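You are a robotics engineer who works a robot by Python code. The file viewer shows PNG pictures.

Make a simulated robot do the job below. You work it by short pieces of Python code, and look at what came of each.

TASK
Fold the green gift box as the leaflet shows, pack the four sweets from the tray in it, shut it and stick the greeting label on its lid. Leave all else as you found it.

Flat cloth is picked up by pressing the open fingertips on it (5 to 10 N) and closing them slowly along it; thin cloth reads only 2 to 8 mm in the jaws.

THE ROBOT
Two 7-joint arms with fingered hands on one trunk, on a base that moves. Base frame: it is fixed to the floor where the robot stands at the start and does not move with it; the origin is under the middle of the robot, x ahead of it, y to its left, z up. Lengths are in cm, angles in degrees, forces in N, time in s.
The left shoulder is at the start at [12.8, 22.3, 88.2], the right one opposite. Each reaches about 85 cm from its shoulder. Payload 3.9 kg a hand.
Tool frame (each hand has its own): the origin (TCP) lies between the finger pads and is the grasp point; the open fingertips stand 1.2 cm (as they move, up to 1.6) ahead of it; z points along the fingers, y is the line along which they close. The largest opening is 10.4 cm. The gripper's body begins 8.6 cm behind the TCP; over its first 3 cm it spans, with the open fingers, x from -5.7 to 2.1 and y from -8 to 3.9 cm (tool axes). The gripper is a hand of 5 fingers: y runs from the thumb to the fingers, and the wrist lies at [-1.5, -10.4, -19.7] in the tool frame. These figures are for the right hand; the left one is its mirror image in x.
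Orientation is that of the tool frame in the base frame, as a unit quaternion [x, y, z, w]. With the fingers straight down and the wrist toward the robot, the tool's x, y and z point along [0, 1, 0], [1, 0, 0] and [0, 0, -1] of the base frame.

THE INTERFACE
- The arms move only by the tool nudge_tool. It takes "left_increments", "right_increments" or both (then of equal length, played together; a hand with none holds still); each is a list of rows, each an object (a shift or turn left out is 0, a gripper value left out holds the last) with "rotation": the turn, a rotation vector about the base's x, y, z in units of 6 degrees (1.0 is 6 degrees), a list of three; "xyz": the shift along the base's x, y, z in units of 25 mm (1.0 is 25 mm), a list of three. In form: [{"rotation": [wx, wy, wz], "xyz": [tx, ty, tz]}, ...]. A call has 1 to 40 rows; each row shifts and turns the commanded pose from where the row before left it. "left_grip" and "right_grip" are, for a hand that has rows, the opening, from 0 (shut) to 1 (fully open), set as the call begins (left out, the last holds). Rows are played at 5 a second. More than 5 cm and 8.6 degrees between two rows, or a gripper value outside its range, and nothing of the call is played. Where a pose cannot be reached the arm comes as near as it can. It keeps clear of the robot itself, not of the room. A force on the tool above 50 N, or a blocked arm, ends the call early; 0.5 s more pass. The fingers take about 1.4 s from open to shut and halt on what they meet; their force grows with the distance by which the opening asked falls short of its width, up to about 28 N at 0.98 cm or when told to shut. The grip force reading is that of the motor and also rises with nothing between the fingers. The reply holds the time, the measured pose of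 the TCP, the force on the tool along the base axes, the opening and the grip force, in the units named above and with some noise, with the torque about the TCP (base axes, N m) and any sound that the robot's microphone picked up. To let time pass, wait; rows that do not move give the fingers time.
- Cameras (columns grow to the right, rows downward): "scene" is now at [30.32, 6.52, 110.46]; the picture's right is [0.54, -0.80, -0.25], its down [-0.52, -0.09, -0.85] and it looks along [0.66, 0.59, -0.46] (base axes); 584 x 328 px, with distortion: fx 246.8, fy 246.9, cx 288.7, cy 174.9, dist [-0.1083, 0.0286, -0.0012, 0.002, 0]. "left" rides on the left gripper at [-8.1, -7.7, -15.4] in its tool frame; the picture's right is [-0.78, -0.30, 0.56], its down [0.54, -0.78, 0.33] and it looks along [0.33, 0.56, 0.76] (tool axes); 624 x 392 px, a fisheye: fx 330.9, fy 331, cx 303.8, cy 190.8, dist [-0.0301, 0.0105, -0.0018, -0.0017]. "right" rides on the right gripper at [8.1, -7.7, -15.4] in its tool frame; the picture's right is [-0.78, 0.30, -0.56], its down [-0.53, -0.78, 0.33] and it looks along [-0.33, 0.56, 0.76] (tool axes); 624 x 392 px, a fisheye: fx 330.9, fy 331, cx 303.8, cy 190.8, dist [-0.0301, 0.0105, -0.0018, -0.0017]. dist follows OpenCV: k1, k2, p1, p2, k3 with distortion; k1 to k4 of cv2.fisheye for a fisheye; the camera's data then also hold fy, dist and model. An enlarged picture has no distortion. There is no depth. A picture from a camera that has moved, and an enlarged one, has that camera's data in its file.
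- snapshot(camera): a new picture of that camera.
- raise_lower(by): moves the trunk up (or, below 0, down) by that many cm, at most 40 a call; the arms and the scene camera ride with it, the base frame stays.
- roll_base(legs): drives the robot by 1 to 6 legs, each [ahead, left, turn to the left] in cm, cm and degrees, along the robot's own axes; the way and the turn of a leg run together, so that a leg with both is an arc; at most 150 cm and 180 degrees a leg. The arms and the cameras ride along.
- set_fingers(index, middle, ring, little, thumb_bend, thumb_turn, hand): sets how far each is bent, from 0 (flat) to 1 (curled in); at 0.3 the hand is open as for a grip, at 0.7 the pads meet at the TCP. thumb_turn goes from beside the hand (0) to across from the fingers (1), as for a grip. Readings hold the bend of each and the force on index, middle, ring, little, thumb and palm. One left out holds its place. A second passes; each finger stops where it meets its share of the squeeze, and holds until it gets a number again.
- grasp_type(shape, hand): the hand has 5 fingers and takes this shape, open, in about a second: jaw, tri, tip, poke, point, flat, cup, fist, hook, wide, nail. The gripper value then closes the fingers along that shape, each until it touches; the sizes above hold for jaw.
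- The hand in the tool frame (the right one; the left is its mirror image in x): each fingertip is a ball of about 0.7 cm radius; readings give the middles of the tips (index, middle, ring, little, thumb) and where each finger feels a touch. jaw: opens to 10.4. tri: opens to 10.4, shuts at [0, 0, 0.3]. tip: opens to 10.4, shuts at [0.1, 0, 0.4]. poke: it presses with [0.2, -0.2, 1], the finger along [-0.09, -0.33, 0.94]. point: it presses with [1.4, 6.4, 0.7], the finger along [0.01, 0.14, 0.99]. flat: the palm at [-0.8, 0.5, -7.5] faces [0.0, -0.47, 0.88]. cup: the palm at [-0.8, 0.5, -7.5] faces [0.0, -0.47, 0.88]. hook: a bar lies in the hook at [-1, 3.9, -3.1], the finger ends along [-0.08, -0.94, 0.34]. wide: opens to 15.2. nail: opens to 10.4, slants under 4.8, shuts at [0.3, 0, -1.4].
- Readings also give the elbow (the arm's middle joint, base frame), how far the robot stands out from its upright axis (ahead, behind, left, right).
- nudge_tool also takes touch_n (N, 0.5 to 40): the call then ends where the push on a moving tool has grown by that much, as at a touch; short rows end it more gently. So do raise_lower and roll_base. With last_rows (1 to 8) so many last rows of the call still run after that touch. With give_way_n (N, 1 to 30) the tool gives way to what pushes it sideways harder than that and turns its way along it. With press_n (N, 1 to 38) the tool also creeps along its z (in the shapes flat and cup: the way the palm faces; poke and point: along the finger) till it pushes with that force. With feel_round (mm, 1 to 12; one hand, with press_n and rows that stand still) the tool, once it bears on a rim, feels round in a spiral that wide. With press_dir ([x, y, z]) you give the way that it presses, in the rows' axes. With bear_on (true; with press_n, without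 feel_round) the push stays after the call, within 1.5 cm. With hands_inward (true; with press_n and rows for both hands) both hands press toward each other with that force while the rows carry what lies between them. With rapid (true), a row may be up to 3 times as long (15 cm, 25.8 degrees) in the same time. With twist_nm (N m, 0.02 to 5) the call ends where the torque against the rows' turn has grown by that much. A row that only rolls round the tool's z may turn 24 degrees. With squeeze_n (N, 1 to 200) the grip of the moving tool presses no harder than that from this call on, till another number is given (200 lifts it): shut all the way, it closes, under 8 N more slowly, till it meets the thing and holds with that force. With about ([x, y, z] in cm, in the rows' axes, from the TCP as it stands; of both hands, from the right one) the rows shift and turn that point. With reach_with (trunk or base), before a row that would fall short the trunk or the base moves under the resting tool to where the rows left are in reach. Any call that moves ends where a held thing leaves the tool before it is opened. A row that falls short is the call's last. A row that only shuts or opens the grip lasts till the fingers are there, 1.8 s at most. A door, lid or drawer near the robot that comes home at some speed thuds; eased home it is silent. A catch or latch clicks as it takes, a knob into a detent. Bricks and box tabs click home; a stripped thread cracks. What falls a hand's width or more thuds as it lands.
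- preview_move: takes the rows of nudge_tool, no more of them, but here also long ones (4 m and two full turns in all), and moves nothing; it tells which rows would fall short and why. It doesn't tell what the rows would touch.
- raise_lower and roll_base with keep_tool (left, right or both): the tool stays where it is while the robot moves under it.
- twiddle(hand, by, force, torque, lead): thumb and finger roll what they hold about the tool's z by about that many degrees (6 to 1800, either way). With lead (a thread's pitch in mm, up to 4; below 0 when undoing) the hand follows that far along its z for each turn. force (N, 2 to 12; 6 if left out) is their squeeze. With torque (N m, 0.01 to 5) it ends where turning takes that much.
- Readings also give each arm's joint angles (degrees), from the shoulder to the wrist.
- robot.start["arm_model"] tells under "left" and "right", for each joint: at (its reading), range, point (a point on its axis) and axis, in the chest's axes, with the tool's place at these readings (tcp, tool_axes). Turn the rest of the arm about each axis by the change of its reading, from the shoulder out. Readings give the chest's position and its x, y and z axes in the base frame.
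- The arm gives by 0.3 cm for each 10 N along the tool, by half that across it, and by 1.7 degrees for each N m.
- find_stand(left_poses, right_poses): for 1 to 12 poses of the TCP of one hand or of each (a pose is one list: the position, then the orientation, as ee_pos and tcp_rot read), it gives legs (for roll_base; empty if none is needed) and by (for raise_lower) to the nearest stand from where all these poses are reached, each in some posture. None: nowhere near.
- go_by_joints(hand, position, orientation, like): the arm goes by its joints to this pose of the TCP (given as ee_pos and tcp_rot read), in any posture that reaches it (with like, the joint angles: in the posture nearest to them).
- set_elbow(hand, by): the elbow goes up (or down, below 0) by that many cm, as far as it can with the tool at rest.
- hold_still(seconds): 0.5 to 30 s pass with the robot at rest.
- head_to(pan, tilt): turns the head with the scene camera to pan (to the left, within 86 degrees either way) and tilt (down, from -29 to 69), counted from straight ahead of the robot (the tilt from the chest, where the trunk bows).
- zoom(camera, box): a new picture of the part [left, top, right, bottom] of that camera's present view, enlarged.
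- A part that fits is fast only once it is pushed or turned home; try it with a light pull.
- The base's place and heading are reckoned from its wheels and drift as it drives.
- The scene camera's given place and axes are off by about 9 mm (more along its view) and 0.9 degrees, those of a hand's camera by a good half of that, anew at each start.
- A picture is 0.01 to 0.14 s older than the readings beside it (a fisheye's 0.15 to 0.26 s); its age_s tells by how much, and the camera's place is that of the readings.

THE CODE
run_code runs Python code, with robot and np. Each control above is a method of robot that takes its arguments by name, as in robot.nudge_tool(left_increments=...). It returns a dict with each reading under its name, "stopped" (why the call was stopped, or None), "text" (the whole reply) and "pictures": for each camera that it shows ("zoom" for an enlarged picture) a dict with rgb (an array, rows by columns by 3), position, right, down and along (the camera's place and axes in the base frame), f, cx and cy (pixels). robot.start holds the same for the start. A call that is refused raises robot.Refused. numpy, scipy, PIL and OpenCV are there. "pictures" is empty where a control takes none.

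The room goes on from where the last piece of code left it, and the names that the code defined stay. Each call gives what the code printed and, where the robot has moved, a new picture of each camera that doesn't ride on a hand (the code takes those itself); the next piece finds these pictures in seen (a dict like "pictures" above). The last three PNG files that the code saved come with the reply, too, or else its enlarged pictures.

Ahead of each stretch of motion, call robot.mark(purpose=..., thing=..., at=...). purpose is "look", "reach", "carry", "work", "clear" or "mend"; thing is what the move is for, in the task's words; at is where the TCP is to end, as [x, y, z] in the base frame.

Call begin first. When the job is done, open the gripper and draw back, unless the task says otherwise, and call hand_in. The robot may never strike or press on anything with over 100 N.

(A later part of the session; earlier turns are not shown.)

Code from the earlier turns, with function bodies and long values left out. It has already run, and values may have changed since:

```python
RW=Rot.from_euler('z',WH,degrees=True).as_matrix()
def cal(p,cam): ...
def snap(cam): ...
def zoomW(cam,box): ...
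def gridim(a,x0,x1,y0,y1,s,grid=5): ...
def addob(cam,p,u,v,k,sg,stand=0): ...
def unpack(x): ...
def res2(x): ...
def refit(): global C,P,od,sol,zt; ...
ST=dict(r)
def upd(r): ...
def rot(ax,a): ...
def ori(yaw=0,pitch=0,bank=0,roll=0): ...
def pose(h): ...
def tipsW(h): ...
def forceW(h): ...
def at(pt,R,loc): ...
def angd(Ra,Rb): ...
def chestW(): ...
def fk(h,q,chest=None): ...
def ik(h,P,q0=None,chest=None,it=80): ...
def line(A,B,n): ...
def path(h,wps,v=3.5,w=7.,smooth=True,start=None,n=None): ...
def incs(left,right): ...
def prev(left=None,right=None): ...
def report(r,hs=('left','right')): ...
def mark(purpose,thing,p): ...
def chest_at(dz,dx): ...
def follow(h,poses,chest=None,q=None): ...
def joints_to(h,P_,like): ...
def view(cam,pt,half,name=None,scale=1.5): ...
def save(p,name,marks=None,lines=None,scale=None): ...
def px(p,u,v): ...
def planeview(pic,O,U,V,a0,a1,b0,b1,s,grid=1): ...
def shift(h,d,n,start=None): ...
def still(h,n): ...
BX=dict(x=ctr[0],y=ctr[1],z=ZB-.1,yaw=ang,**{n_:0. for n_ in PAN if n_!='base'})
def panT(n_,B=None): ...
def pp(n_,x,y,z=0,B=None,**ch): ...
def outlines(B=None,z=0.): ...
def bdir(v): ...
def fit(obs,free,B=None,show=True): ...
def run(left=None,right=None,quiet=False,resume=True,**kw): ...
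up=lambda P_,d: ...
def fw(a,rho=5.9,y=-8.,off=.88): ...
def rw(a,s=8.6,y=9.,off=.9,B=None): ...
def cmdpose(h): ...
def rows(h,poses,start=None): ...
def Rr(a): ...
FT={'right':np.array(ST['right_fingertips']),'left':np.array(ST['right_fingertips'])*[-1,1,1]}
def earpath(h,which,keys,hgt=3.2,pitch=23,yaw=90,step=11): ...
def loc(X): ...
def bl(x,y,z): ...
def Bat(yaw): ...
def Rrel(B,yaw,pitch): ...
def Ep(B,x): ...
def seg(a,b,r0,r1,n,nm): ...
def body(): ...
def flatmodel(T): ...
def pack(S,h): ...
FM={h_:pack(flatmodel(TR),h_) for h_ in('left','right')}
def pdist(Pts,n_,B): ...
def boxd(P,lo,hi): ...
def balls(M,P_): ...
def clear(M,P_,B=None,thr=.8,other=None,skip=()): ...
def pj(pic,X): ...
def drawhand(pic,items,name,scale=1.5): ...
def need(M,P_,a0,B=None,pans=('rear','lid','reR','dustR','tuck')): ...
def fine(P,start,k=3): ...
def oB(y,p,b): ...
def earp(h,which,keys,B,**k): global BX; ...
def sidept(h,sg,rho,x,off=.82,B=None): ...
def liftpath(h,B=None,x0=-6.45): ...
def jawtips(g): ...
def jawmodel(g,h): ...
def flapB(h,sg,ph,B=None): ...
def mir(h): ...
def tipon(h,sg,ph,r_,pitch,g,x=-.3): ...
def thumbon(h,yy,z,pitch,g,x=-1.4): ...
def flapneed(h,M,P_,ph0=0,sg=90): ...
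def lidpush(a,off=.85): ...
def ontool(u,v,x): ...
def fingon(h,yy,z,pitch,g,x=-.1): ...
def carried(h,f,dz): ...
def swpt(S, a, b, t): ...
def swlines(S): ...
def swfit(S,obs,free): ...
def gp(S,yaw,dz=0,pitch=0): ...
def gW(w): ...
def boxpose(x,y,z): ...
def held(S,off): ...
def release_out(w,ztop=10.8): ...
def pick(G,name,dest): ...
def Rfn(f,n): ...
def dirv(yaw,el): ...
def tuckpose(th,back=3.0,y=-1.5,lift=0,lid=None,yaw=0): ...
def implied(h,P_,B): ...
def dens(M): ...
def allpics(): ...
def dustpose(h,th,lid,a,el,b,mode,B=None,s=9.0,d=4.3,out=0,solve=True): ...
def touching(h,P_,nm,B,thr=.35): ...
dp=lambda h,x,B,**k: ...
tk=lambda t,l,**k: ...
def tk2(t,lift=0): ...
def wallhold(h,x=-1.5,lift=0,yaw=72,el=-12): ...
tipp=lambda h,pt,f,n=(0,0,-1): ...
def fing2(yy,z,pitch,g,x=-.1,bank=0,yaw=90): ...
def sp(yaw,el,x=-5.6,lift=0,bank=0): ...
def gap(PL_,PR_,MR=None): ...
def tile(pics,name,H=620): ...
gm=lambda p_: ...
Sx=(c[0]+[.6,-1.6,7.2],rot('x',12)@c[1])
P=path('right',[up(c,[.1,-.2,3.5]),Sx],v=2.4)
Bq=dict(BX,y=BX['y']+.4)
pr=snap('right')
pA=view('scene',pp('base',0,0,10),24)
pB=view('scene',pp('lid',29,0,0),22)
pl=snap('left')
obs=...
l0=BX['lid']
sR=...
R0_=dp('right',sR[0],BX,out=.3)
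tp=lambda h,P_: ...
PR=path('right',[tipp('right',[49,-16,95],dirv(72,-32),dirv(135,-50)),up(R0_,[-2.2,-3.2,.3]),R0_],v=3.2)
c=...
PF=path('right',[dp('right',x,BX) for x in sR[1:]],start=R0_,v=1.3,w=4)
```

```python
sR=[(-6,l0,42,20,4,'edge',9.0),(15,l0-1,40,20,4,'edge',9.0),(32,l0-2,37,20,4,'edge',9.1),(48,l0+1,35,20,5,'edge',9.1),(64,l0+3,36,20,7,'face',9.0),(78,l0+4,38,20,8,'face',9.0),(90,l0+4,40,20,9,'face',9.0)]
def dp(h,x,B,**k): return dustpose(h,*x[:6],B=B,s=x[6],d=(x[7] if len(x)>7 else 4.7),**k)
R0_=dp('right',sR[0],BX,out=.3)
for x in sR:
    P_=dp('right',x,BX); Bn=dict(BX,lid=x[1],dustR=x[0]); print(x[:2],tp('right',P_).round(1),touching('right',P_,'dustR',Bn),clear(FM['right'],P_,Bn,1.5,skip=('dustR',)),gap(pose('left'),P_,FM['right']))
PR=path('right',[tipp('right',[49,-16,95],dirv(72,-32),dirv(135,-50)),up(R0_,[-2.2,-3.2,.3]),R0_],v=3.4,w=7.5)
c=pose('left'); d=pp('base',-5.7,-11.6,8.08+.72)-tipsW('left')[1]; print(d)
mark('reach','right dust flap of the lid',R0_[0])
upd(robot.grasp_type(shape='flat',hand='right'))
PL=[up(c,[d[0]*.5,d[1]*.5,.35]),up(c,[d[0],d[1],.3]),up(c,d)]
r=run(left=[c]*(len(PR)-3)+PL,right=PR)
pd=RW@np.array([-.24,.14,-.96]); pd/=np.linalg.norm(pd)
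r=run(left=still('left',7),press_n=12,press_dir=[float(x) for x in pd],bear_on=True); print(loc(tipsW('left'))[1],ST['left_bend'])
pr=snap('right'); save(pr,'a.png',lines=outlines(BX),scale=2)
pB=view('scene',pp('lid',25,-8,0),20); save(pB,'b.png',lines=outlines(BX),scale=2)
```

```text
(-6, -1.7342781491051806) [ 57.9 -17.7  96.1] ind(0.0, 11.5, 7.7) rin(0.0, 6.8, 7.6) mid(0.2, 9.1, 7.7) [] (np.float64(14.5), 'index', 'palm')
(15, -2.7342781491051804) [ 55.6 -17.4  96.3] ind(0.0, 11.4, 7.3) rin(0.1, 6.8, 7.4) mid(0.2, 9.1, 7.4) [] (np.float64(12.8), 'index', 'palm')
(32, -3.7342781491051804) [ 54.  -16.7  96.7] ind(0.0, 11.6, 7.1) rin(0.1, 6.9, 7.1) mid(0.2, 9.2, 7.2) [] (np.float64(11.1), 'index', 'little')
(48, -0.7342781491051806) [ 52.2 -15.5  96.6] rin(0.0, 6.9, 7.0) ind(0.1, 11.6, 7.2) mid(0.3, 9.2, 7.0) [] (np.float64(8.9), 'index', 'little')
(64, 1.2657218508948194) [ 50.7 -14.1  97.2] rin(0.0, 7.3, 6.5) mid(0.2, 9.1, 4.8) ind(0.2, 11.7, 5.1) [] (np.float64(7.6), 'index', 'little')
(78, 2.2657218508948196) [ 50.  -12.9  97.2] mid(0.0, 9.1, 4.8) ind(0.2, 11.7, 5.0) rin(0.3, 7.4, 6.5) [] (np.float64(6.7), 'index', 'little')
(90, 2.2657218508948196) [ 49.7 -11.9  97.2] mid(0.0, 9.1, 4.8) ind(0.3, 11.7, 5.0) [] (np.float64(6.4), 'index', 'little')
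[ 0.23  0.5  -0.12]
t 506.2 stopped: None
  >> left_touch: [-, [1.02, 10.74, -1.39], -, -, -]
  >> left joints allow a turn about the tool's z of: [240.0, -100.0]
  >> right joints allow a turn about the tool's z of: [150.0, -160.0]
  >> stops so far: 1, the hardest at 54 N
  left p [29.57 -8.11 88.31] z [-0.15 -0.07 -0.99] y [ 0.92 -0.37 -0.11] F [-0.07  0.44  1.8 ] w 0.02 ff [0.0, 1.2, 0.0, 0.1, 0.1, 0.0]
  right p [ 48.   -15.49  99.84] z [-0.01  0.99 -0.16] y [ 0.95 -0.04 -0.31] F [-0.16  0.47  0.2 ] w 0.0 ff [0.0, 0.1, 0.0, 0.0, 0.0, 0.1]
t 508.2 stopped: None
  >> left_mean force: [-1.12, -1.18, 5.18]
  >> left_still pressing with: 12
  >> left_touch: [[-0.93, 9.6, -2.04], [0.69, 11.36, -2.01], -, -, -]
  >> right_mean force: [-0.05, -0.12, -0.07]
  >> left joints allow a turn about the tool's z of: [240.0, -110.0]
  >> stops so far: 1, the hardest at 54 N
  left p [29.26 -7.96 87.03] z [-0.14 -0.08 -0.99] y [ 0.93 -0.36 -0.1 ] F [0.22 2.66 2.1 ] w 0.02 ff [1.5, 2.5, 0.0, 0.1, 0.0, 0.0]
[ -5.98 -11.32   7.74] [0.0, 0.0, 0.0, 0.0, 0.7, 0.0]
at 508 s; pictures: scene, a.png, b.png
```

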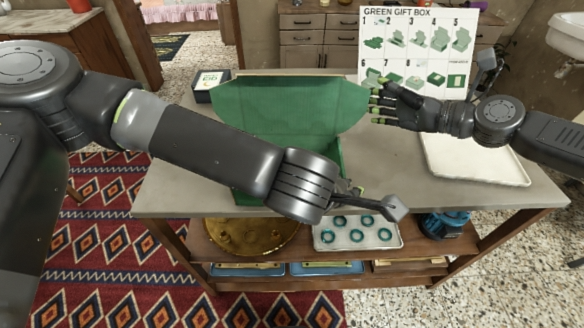

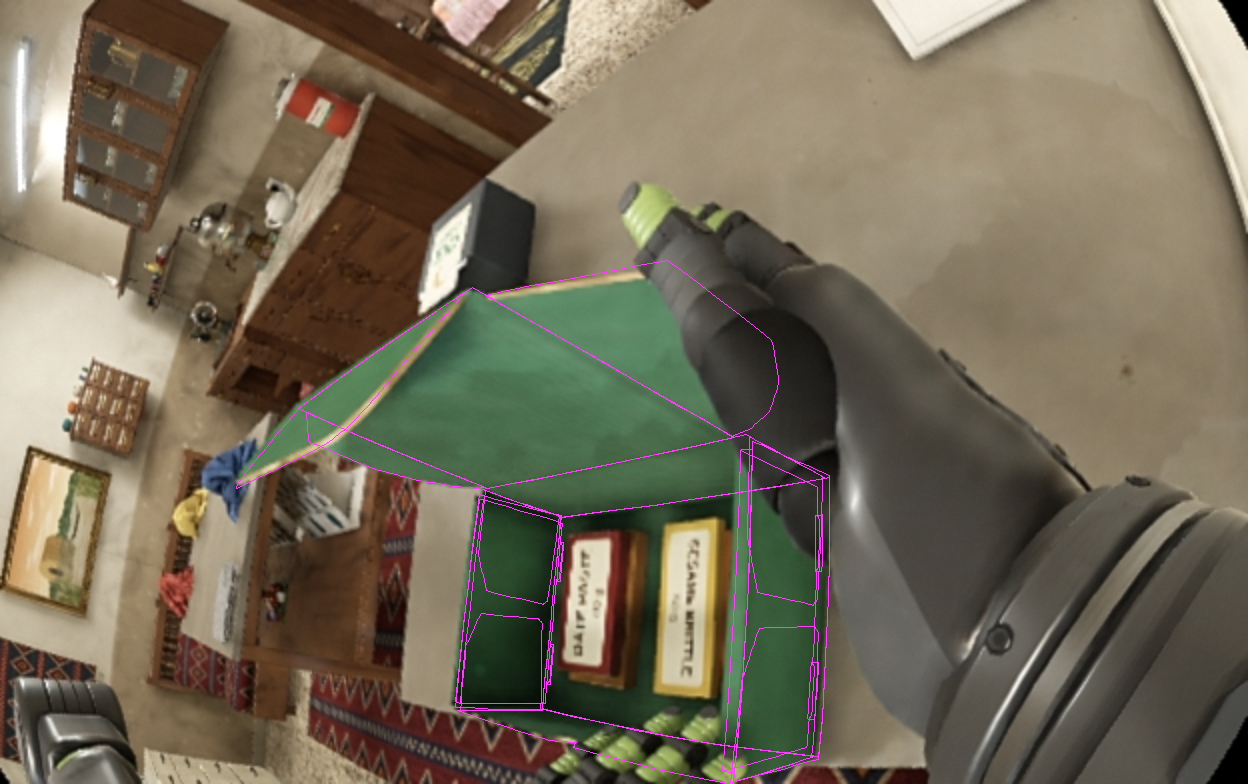

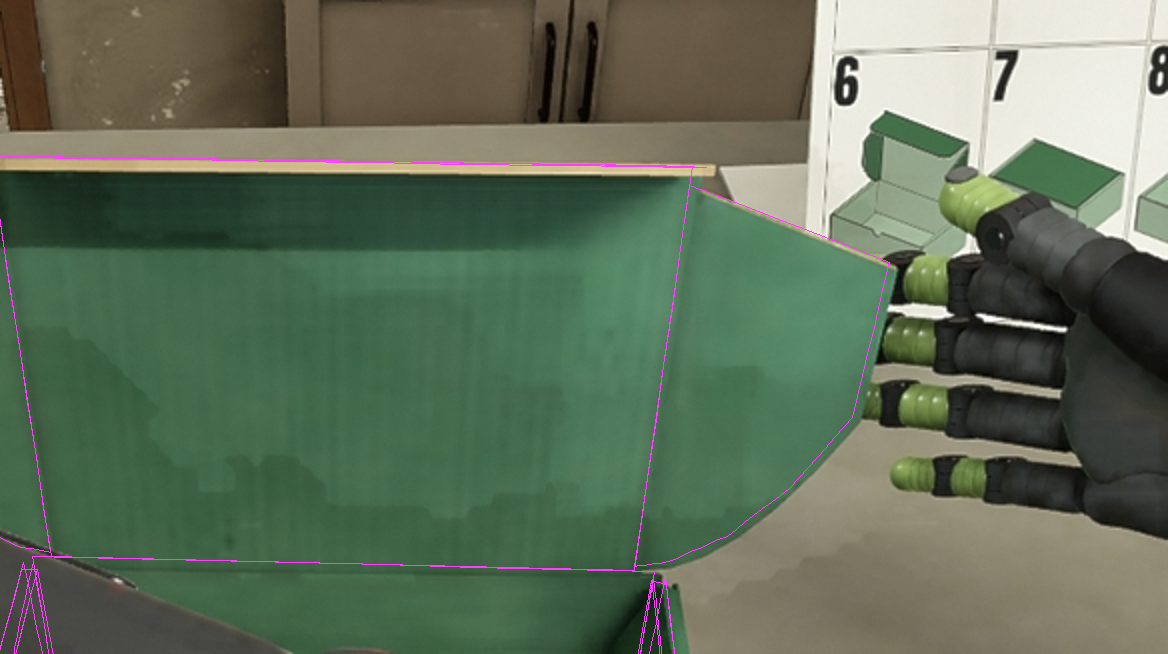

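```python
print(loc(tipsW('left')).round(2)); c=pose('left'); 
for t_ in ST['left_touch']: print(t_)
pr=view('right',pp('base',-6,-11,7),5); 
if pr: save(pr,'a.png',lines=outlines(BX),scale=1.5)
pl=snap('left'); save(pl,'b.png',lines=outlines(BX),scale=2)
print(loc([c[0]+c[1]@np.array(x) for x in([-0.93,9.6,-2.04],[.69,11.36,-2.01])]))
```

```text
[[ -7.55 -13.14   8.41]
 [ -5.98 -11.32   7.74]
 [ -6.21  -9.     7.71]
 [ -7.46  -6.12   8.96]
 [-11.85 -14.46  11.42]]
[-0.93, 9.6, -2.04]
[0.69, 11.36, -2.01]
None
None
None
[[ -7.64 -12.96   7.96]
 [ -5.5  -11.97   7.55]]
at 508 s; pictures: a.png, b.png
```

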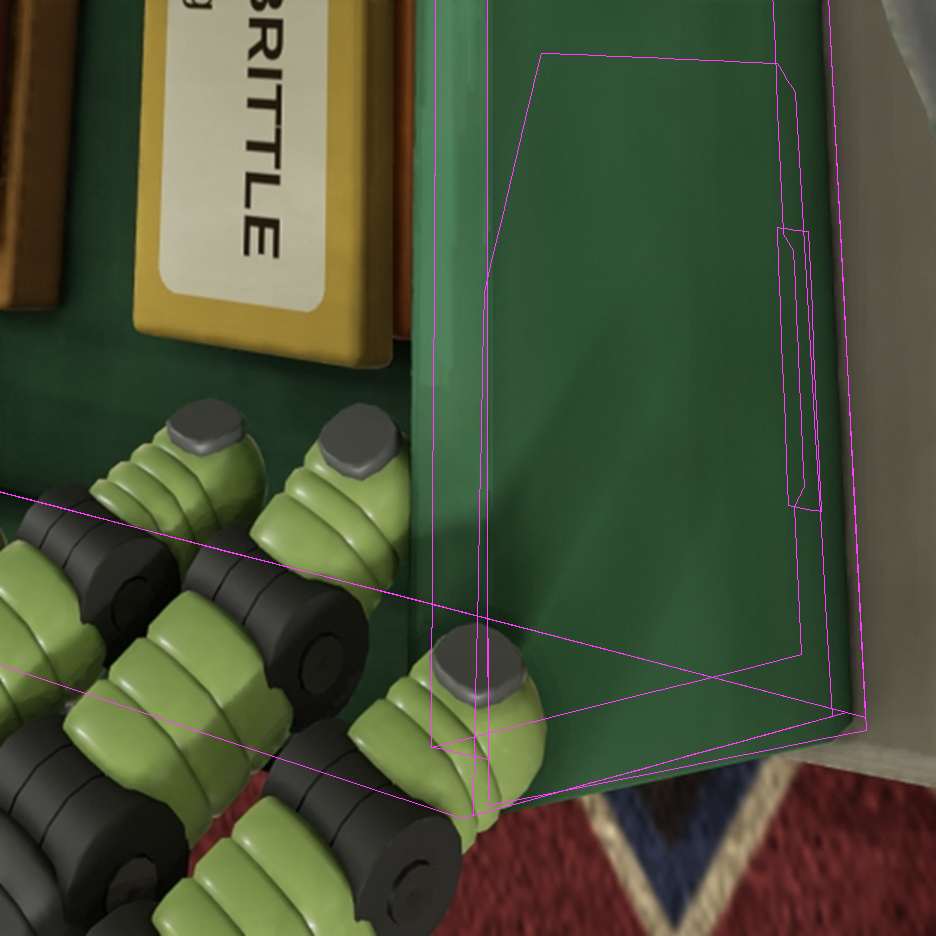

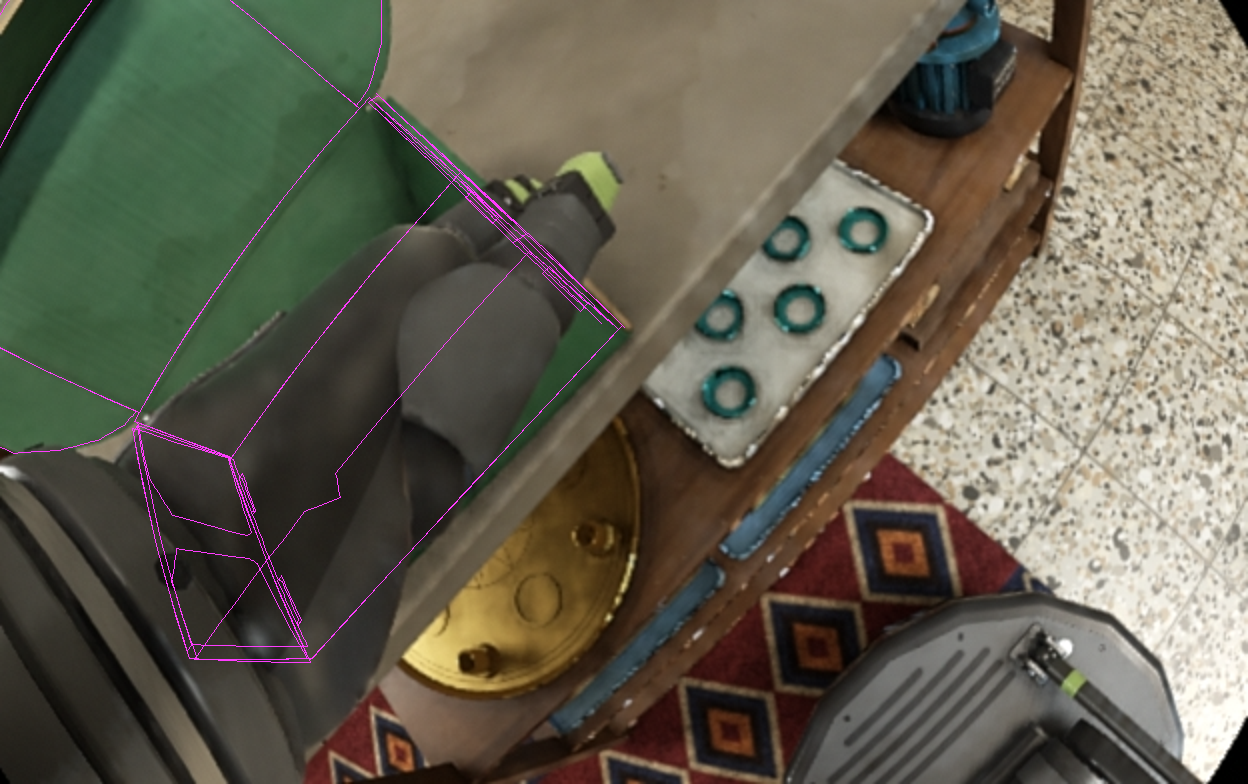

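```python
c=pose('left'); d=pp('base',-5.6,-12.2,8.8)-tipsW('left')[1]; print(d)
mark('mend','hold on the gift box',c[0]+d)
r=run(left=[up(c,[0,0,.9]),up(c,[d[0]*.3,d[1]*.3,1.5]),up(c,[d[0],d[1],1.6]),up(c,d+[0,0,.15])],resume=False,quiet=True); print(loc(tipsW('left'))[1],forceW('left'))
pd=RW@np.array([-.1,.05,-1]); pd/=np.linalg.norm(pd)
r=run(left=still('left',8),press_n=12,press_dir=[float(x) for x in pd],bear_on=True); print(loc(tipsW('left'))[1],ST['left_bend'])
pr=view('right',pp('base',-6,-11,7),5); save(pr,'a.png',lines=outlines(BX),scale=1.2)
pr=snap('right'); save(pr,'b.png',lines=outlines(BX),scale=2)
```

```text
[ 0.3  -0.97  1.06]
[ -5.72 -12.4    8.79] [-1.14 -0.27  2.  ]
t 511.6 stopped: None
  >> left_mean force: [0.21, -1.77, 7.66]
  >> left_still pressing with: 12
  >> left_touch: [-, [1.29, 10.81, -1.77], -, -, -]
  >> right_mean force: [-0.09, -0.04, 0.01]
  >> left joints allow a turn about the tool's z of: [240.0, -100.0]
  >> stops so far: 1, the hardest at 54 N
  left p [29.53 -8.94 87.53] z [-0.12 -0.08 -0.99] y [ 0.92 -0.38 -0.08] F [-1.74  0.46 10.8 ] w 9.58 ff [0.1, 9.9, 0.0, 0.1, 0.0, 0.1]
[ -5.6  -12.48   8.45] [0.0, 0.0, 0.0, 0.0, 0.7, 0.0]
at 512 s; pictures: scene, a.png, b.png
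```

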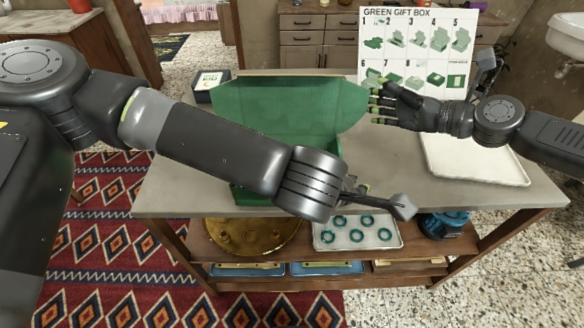

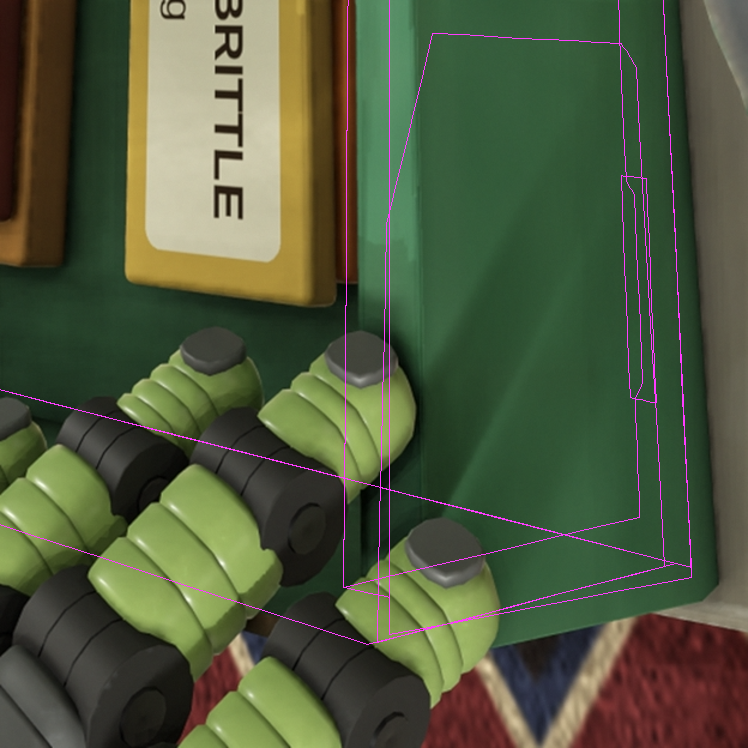

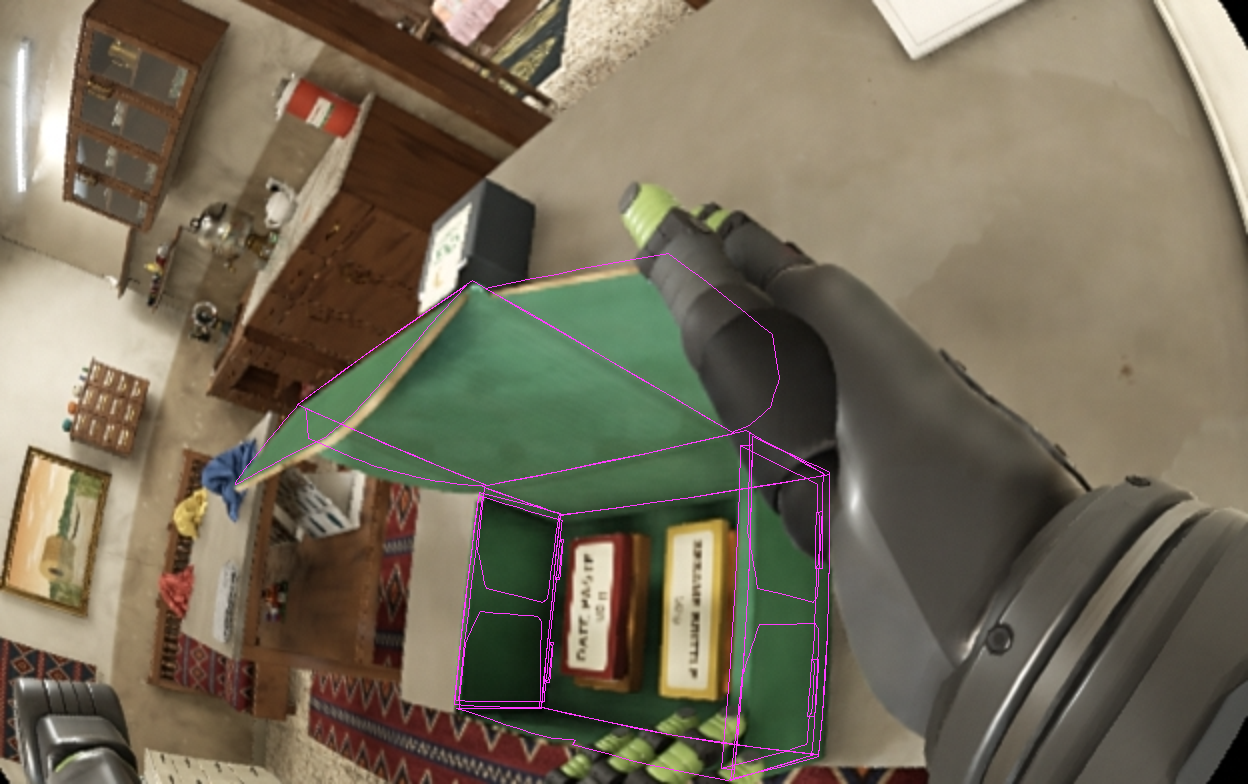

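```python
BX.update(x=BX['x']-.25,y=BX['y']-.2,yaw=BX['yaw']+.6)
PF=path('right',[dp('right',(0,l0,41,20,4,'edge',9.0),BX)]+[dp('right',x,BX) for x in sR[1:4]],v=1.0,w=4)
mark('work','right dust flap of the lid',dp('right',sR[-1],BX)[0])
r=run(right=PF,touch_n=12,resume=False); print(len(PF),forceW('left'))
B_=dict(BX,dustR=48,lid=l0+1)
pr=snap('right'); save(pr,'a.png',lines=outlines(B_),scale=2)
pB=view('scene',pp('lid',25,-8,0),20); save(pB,'b.png',lines=outlines(B_),scale=2)
```

```text
t 514.8 stopped: None
  >> left_still pressing with: 12
  >> left_touch: [-, [1.18, 10.76, -1.61], -, -, -]
  >> right_touch: [-, -, [-3.21, 8.19, -3.01], -, -]
  >> right joints allow a turn about the tool's z of: [0.0, -360.0]
  >> heard: click, click
  >> stops so far: 1, the hardest at 54 N
  right p [ 42.87 -12.58 100.66] z [ 0.12  0.98 -0.16] y [ 0.93 -0.17 -0.32] F [-1.05 -5.23  0.9 ] w 9.6 ff [0.0, 0.0, 3.8, 0.1, 0.0, 0.1]
9 [-0.46  1.83 13.4 ]
at 515 s; pictures: scene, a.png, b.png
```

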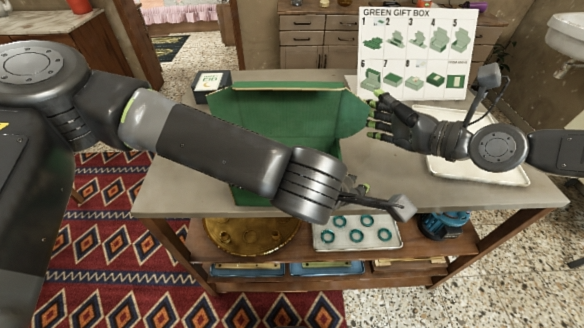

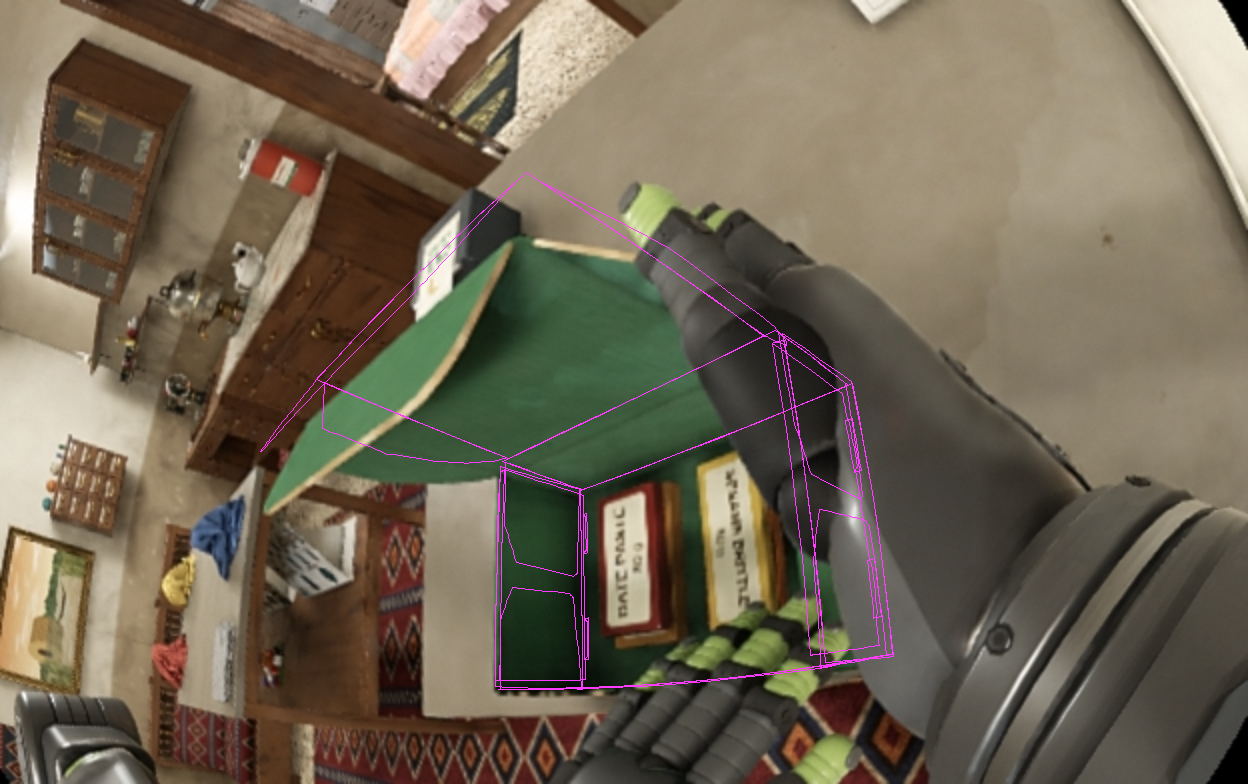

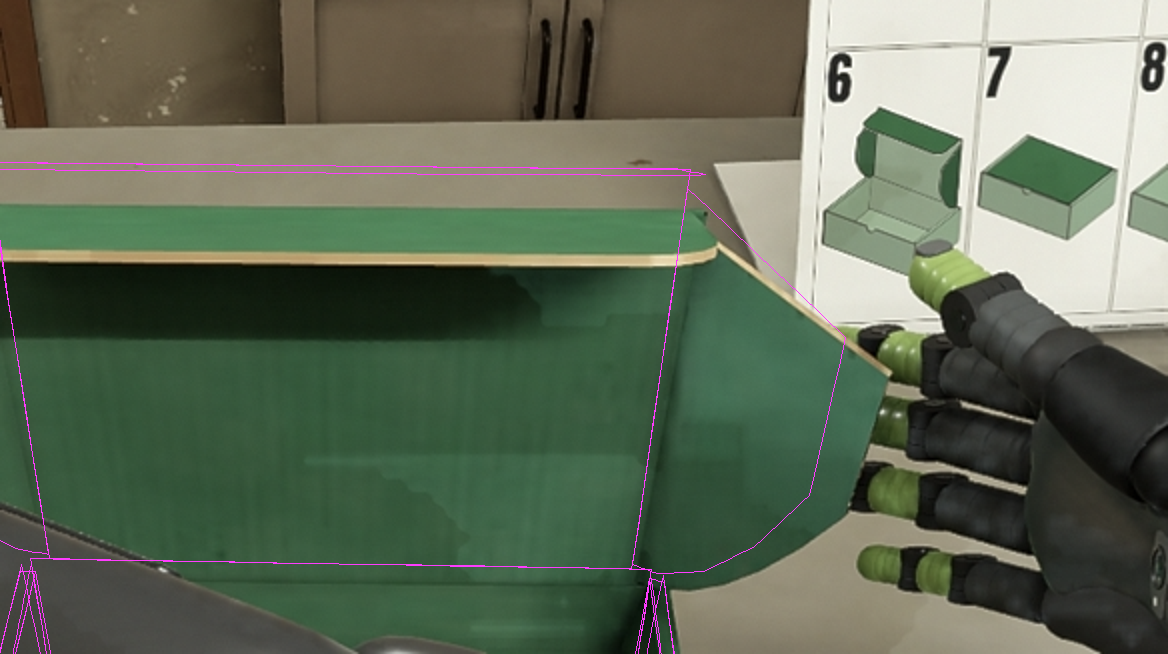

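```python
BX.update(rear=90,lid=1.5)
s2=[(58,2.,35,20,6,'face',9.0,5.0),(72,1.5,37,20,8,'face',9.1,4.8),(84,1.5,39,20,9,'face',9.1),(94,1.5,40,20,9,'face',9.1)]
print(tipsW('right')[1],[tp('right',dp('right',x,BX)).round(1) for x in s2])
PF=path('right',[dp('right',x,BX) for x in s2],v=1.0,w=4); PF+=[PF[-1]]*2
r=run(right=PF,touch_n=8,resume=False); print(len(PF),forceW('left'))
B_=dict(BX,dustR=94)
pr=snap('right'); save(pr,'a.png',lines=outlines(B_),scale=2)
pB=view('scene',pp('lid',25,-8,0),20); save(pB,'b.png',lines=outlines(B_),scale=2)
pw=view('right',pp('base',0,11.5,2),8); save(gm(pw),'c.png',scale=1.3)
```

```text
[ 52.14 -16.3   96.65] [array([ 49.5, -14.9,  96.9]), array([ 48.9, -13.5,  97.1]), array([ 48.7, -12.5,  97. ]), array([ 48.6, -11.7,  97. ])]
t 518.1 stopped: None
  >> left_mean force: [-0.38, -0.44, 12.34]
  >> left_still pressing with: 12
  >> left_touch: [-, [1.23, 10.62, -1.49], -, -, -]
  >> right_mean force: [1.91, 1.63, -1.02]
  >> right_touch: [-, [-1.03, 10.82, -1.49], -, -, -]
  >> right joints allow a turn about the tool's z of: [10.0, -360.0]
  >> stops so far: 1, the hardest at 54 N
  right p [ 38.99  -8.75 101.52] z [ 0.03  0.99 -0.1 ] y [ 0.93 -0.06 -0.36] F [ 1.67 -2.64 -0.7 ] w 9.6 ff [0.1, 2.4, 0.0, 0.0, 0.0, 0.0]
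10 [-0.18 -0.89 12.3 ]
at 518 s; pictures: scene, a.png, b.png, c.png
```

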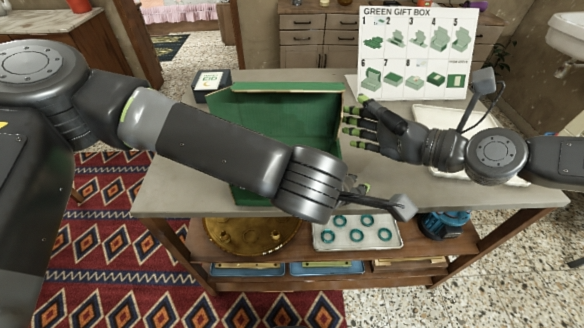

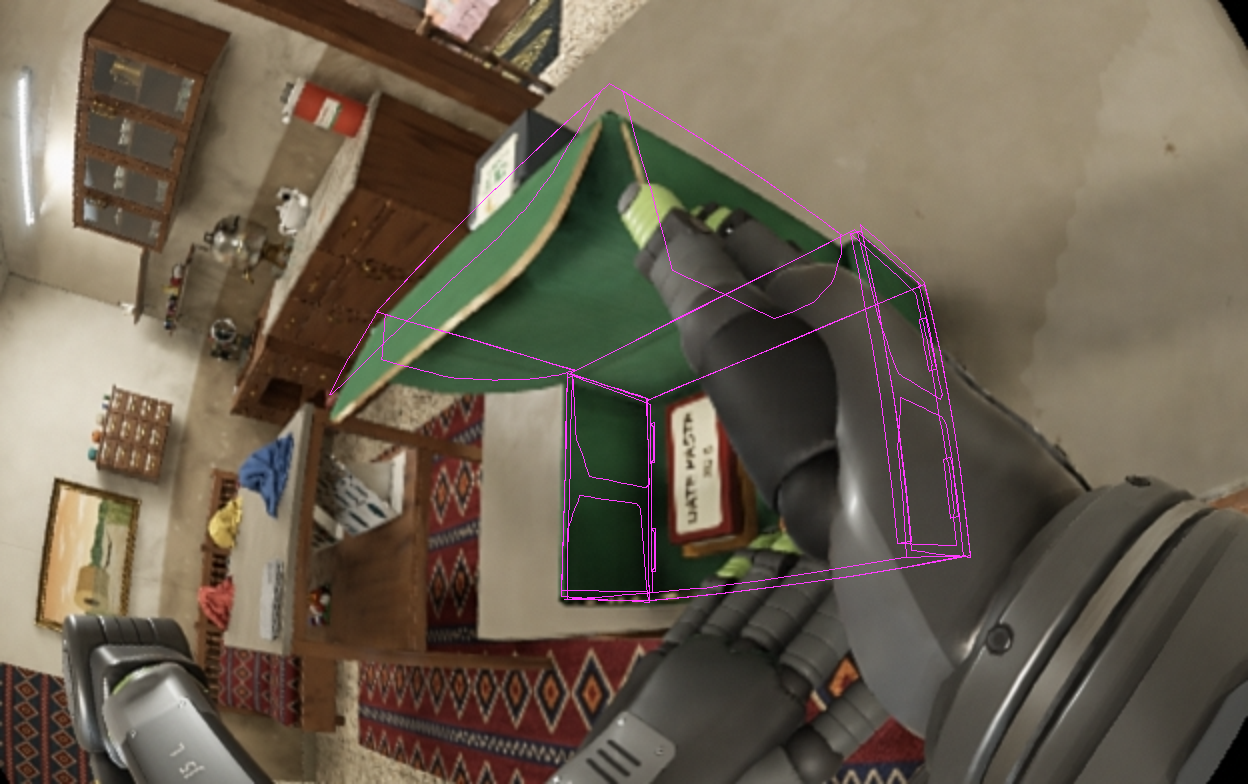

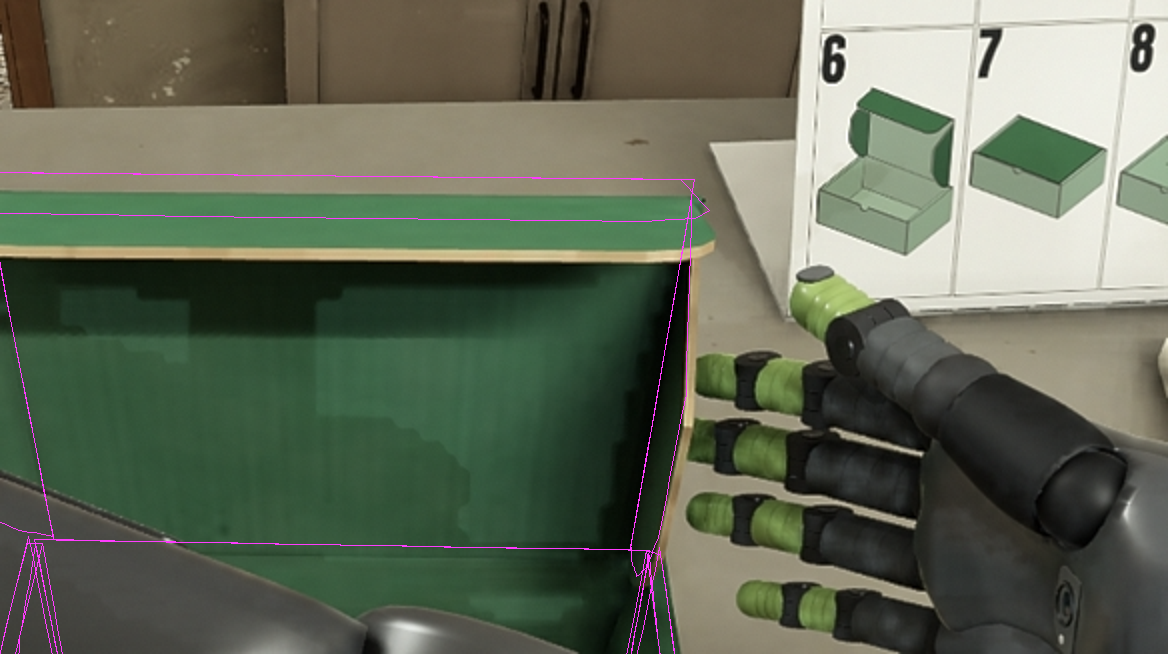

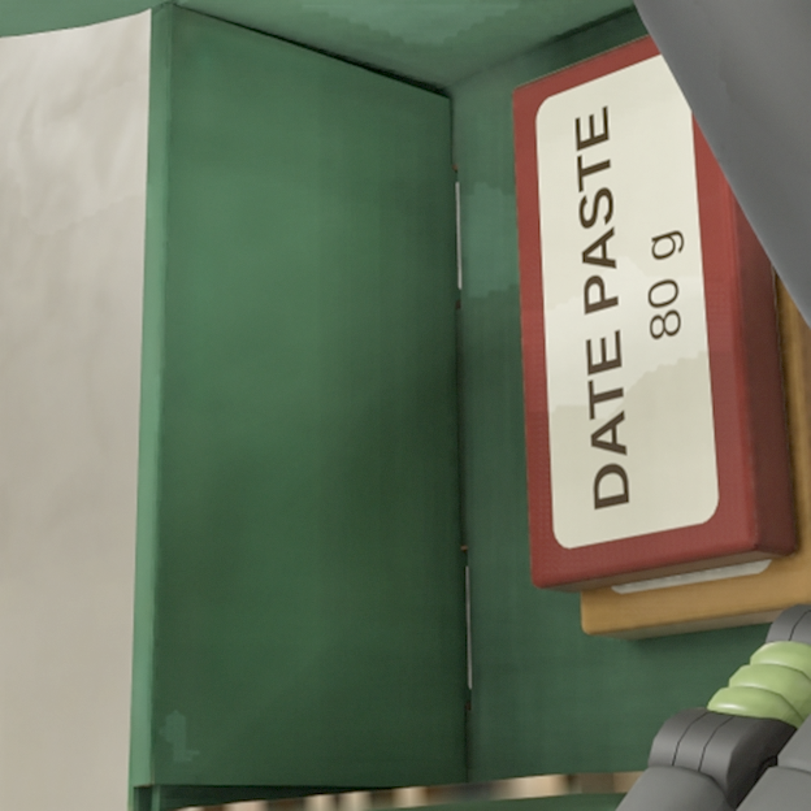

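```python
BX.update(x=BX['x']-.1,lid=3.5,rear=89,dustR=62,tuck=68)
rel=dp('right',(58,3.5,42,20,8,'face',9.1,4.7),BX,out=.5)
H0=wallhold('right',x=-3.2,lift=1.0,yaw=78,el=-13)
PR=path('right',[rel],v=1.2)
n0=len(PR)
PR+=path('right',[tipp('right',[46.5,-17.5,95.5],dirv(52,-19),dirv(142,-28)),tipp('right',[43.6,-14.5,92],dirv(70,-15),dirv(160,-75)),H0],v=2.4,w=6.5,start=rel)
l0=BX['lid']
L0=dp('left',(-6,l0-2,42,20,4,'edge',9.0),BX,out=.6)
c=pose('left')
PL=[c]*(n0-1)+path('left',[up(c,[-.5,.6,3.]),tipp('left',[41,4,95],dirv(-36,-36),dirv(-126,-70)),tipp('left',[49,19.5,96],dirv(-44,-26),dirv(-132,-25)),up(L0,[-1.8,2.2,0]),L0],v=3.6)
n=max(len(PL),len(PR)); PL+=[PL[-1]]*(n-len(PL)); PR+=[PR[-1]]*(n-len(PR)); print(n0,n)
for k,(a_,b_) in enumerate(zip(PL,PR)):
    c1=clear(FM['left'],a_,BX,.9); c2=clear(FM['right'],b_,BX,.9) if k>=n0-1 else []; g_=gap(a_,b_,FM['right'])
    if c1 or c2 or g_[0]<4: print(k,c1,c2,g_)
r=prev(left=PL,right=PR)
```

```text
5 26
0 ['feR/middle 0.1-', 'sideR/middle -0.2+', 'spineR/middle -0.3-', 'inR/middle -0.2+'] [] (np.float64(5.8), 'middle', 'little')
1 ['feR/middle 0.1-', 'sideR/middle -0.2+', 'spineR/middle -0.3-', 'inR/middle -0.2+'] [] (np.float64(6.2), 'index', 'little')
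2 ['feR/middle 0.1-', 'sideR/middle -0.2+', 'spineR/middle -0.3-', 'inR/middle -0.2+'] [] (np.float64(6.8), 'index', 'little')
3 ['feR/middle 0.1-', 'sideR/middle -0.2+', 'spineR/middle -0.3-', 'inR/middle -0.2+'] [] (np.float64(7.3), 'index', 'little')
25 [] ['sideR/ringf 0.8+', 'spineR/ringf 0.5-', 'inR/ringf 0.5-'] (np.float64(30.1), 'ringf', 'middle')
PREVIEW every row is in reach
left fingertips at the last pose, as now bent (base frame): [[70.7, 13.2, 97.9], [70.8, 13.4, 95.3], [70.4, 11.9, 93.7], [69.4, 8.9, 92.4], [69.5, 10.2, 102.1]]
right fingertips at the last pose, as now bent (base frame): [[101.9, 5.2, 89.5], [100.6, 7.5, 89.6], [101.6, 9.7, 89.6], [103.9, 12.0, 89.7], [106.6, 2.6, 90.0]]
at 518 s; pictures: scene
```

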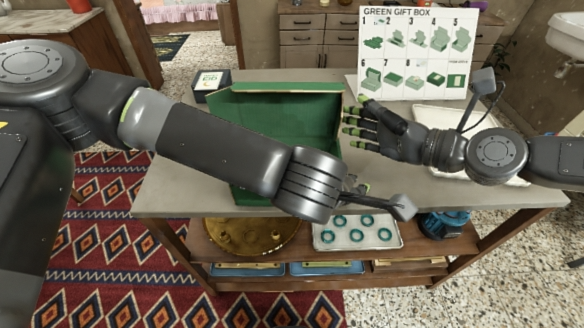

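```python
mark('clear','right dust flap of the lid',rel[0])
r=run(right=PR[:n0],resume=False,quiet=True)
mark('reach','left dust flap of the lid',L0[0])
USECMD=True
r=run(left=PL[n0-1:],right=PR[n0:],resume=True)
USECMD=False
pA=view('scene',pp('base',0,0,12),27); save(pA,'a.png',lines=outlines(BX),scale=2)
pl=snap('left'); save(pl,'b.png',lines=outlines(BX),scale=2)
pr=snap('right'); save(pr,'c.png',lines=outlines(BX),scale=2)
```

```text
t 525.4 stopped: None
  >> left joints allow a turn about the tool's z of: [130.0, -120.0]
  >> right joints allow a turn about the tool's z of: [30.0, -150.0]
  >> stops so far: 1, the hardest at 54 N
  left p [47.83 16.23 99.83] z [-0.16 -0.98 -0.15] y [ 0.94 -0.1  -0.31] F [ 0.54  0.04 -0.5 ] w 9.58 ff [0.1, 0.0, 0.0, 0.1, 0.0, 0.0]
  right p [ 39.66 -17.46  83.23] z [ 0.11  0.41 -0.9 ] y [0.23 0.88 0.43] F [-0.57 -0.13 -0.3 ] w 0.0 ff [0.0, 0.0, 0.1, 0.0, 0.0, 0.0]
at 525 s; pictures: scene, a.png, b.png, c.png
```

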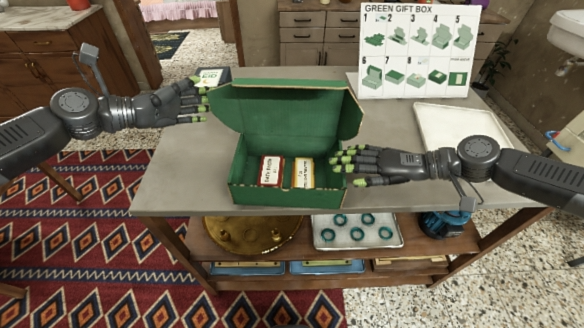

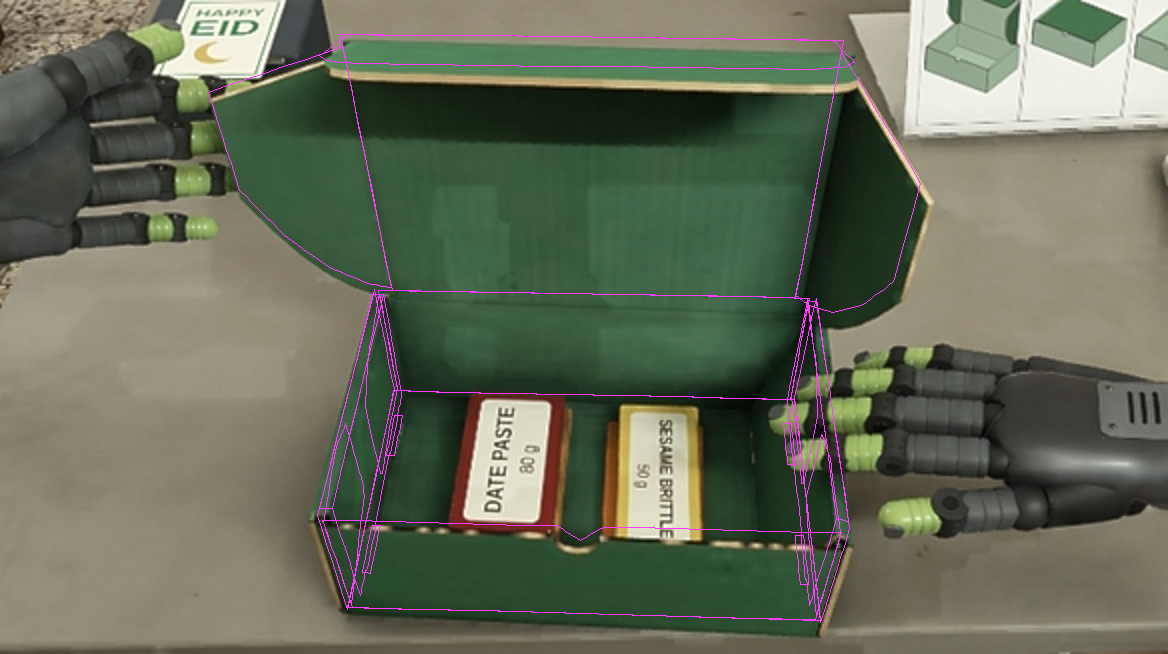

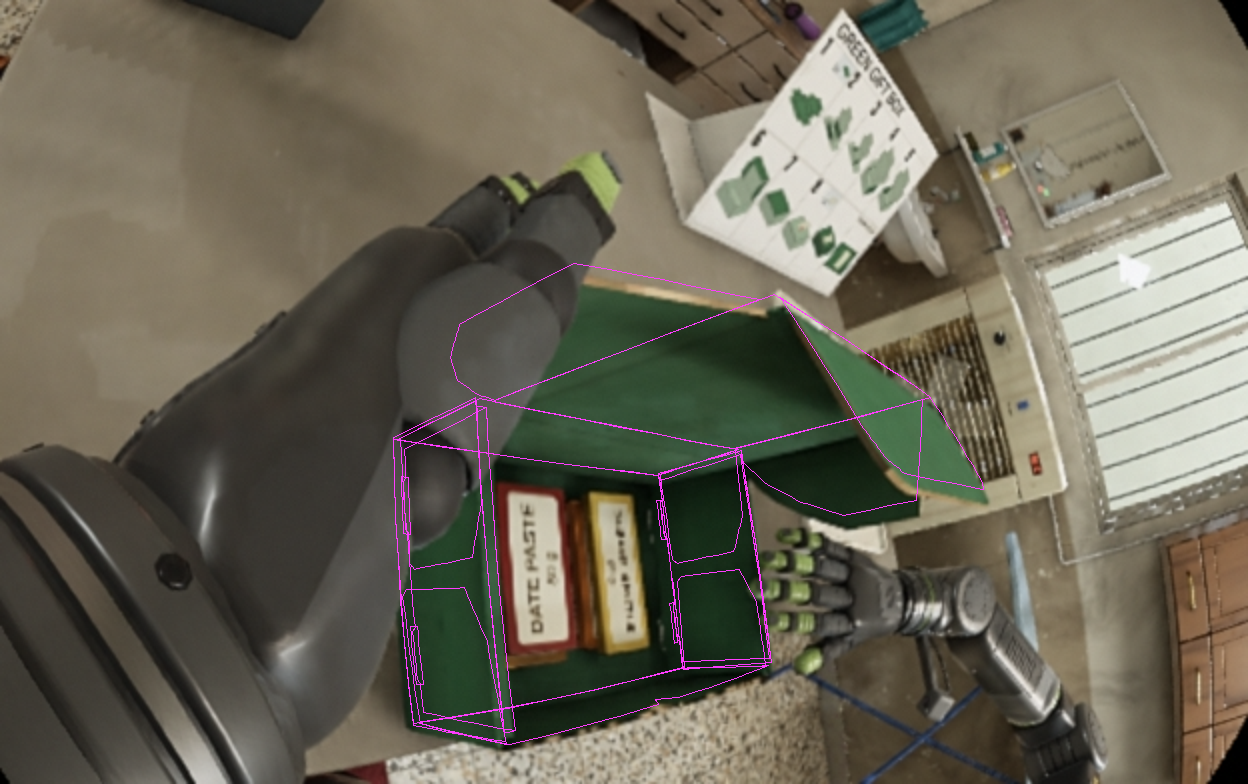

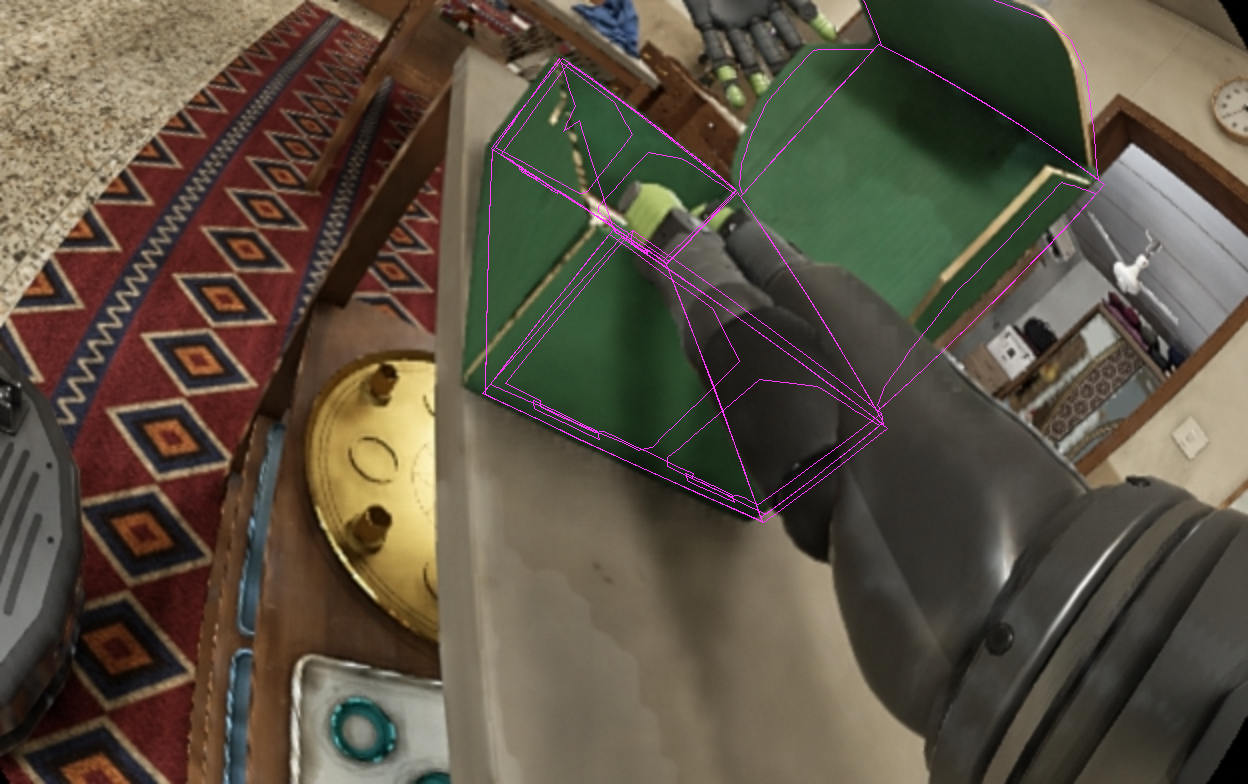

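```python
qa=view('scene',pp('base',0,-9,3),9); save(gm(qa),'a.png',scale=2)
pa=view('left',pp('base',0,-10,2),9); save(gm(pa),'b.png',scale=1.6)
pb=view('left',pp('base',-4.5,-10.7,.3),3); save(gm(pb),'c.png',scale=1.4)
```

```text
at 525 s; pictures: a.png, b.png, c.png
```

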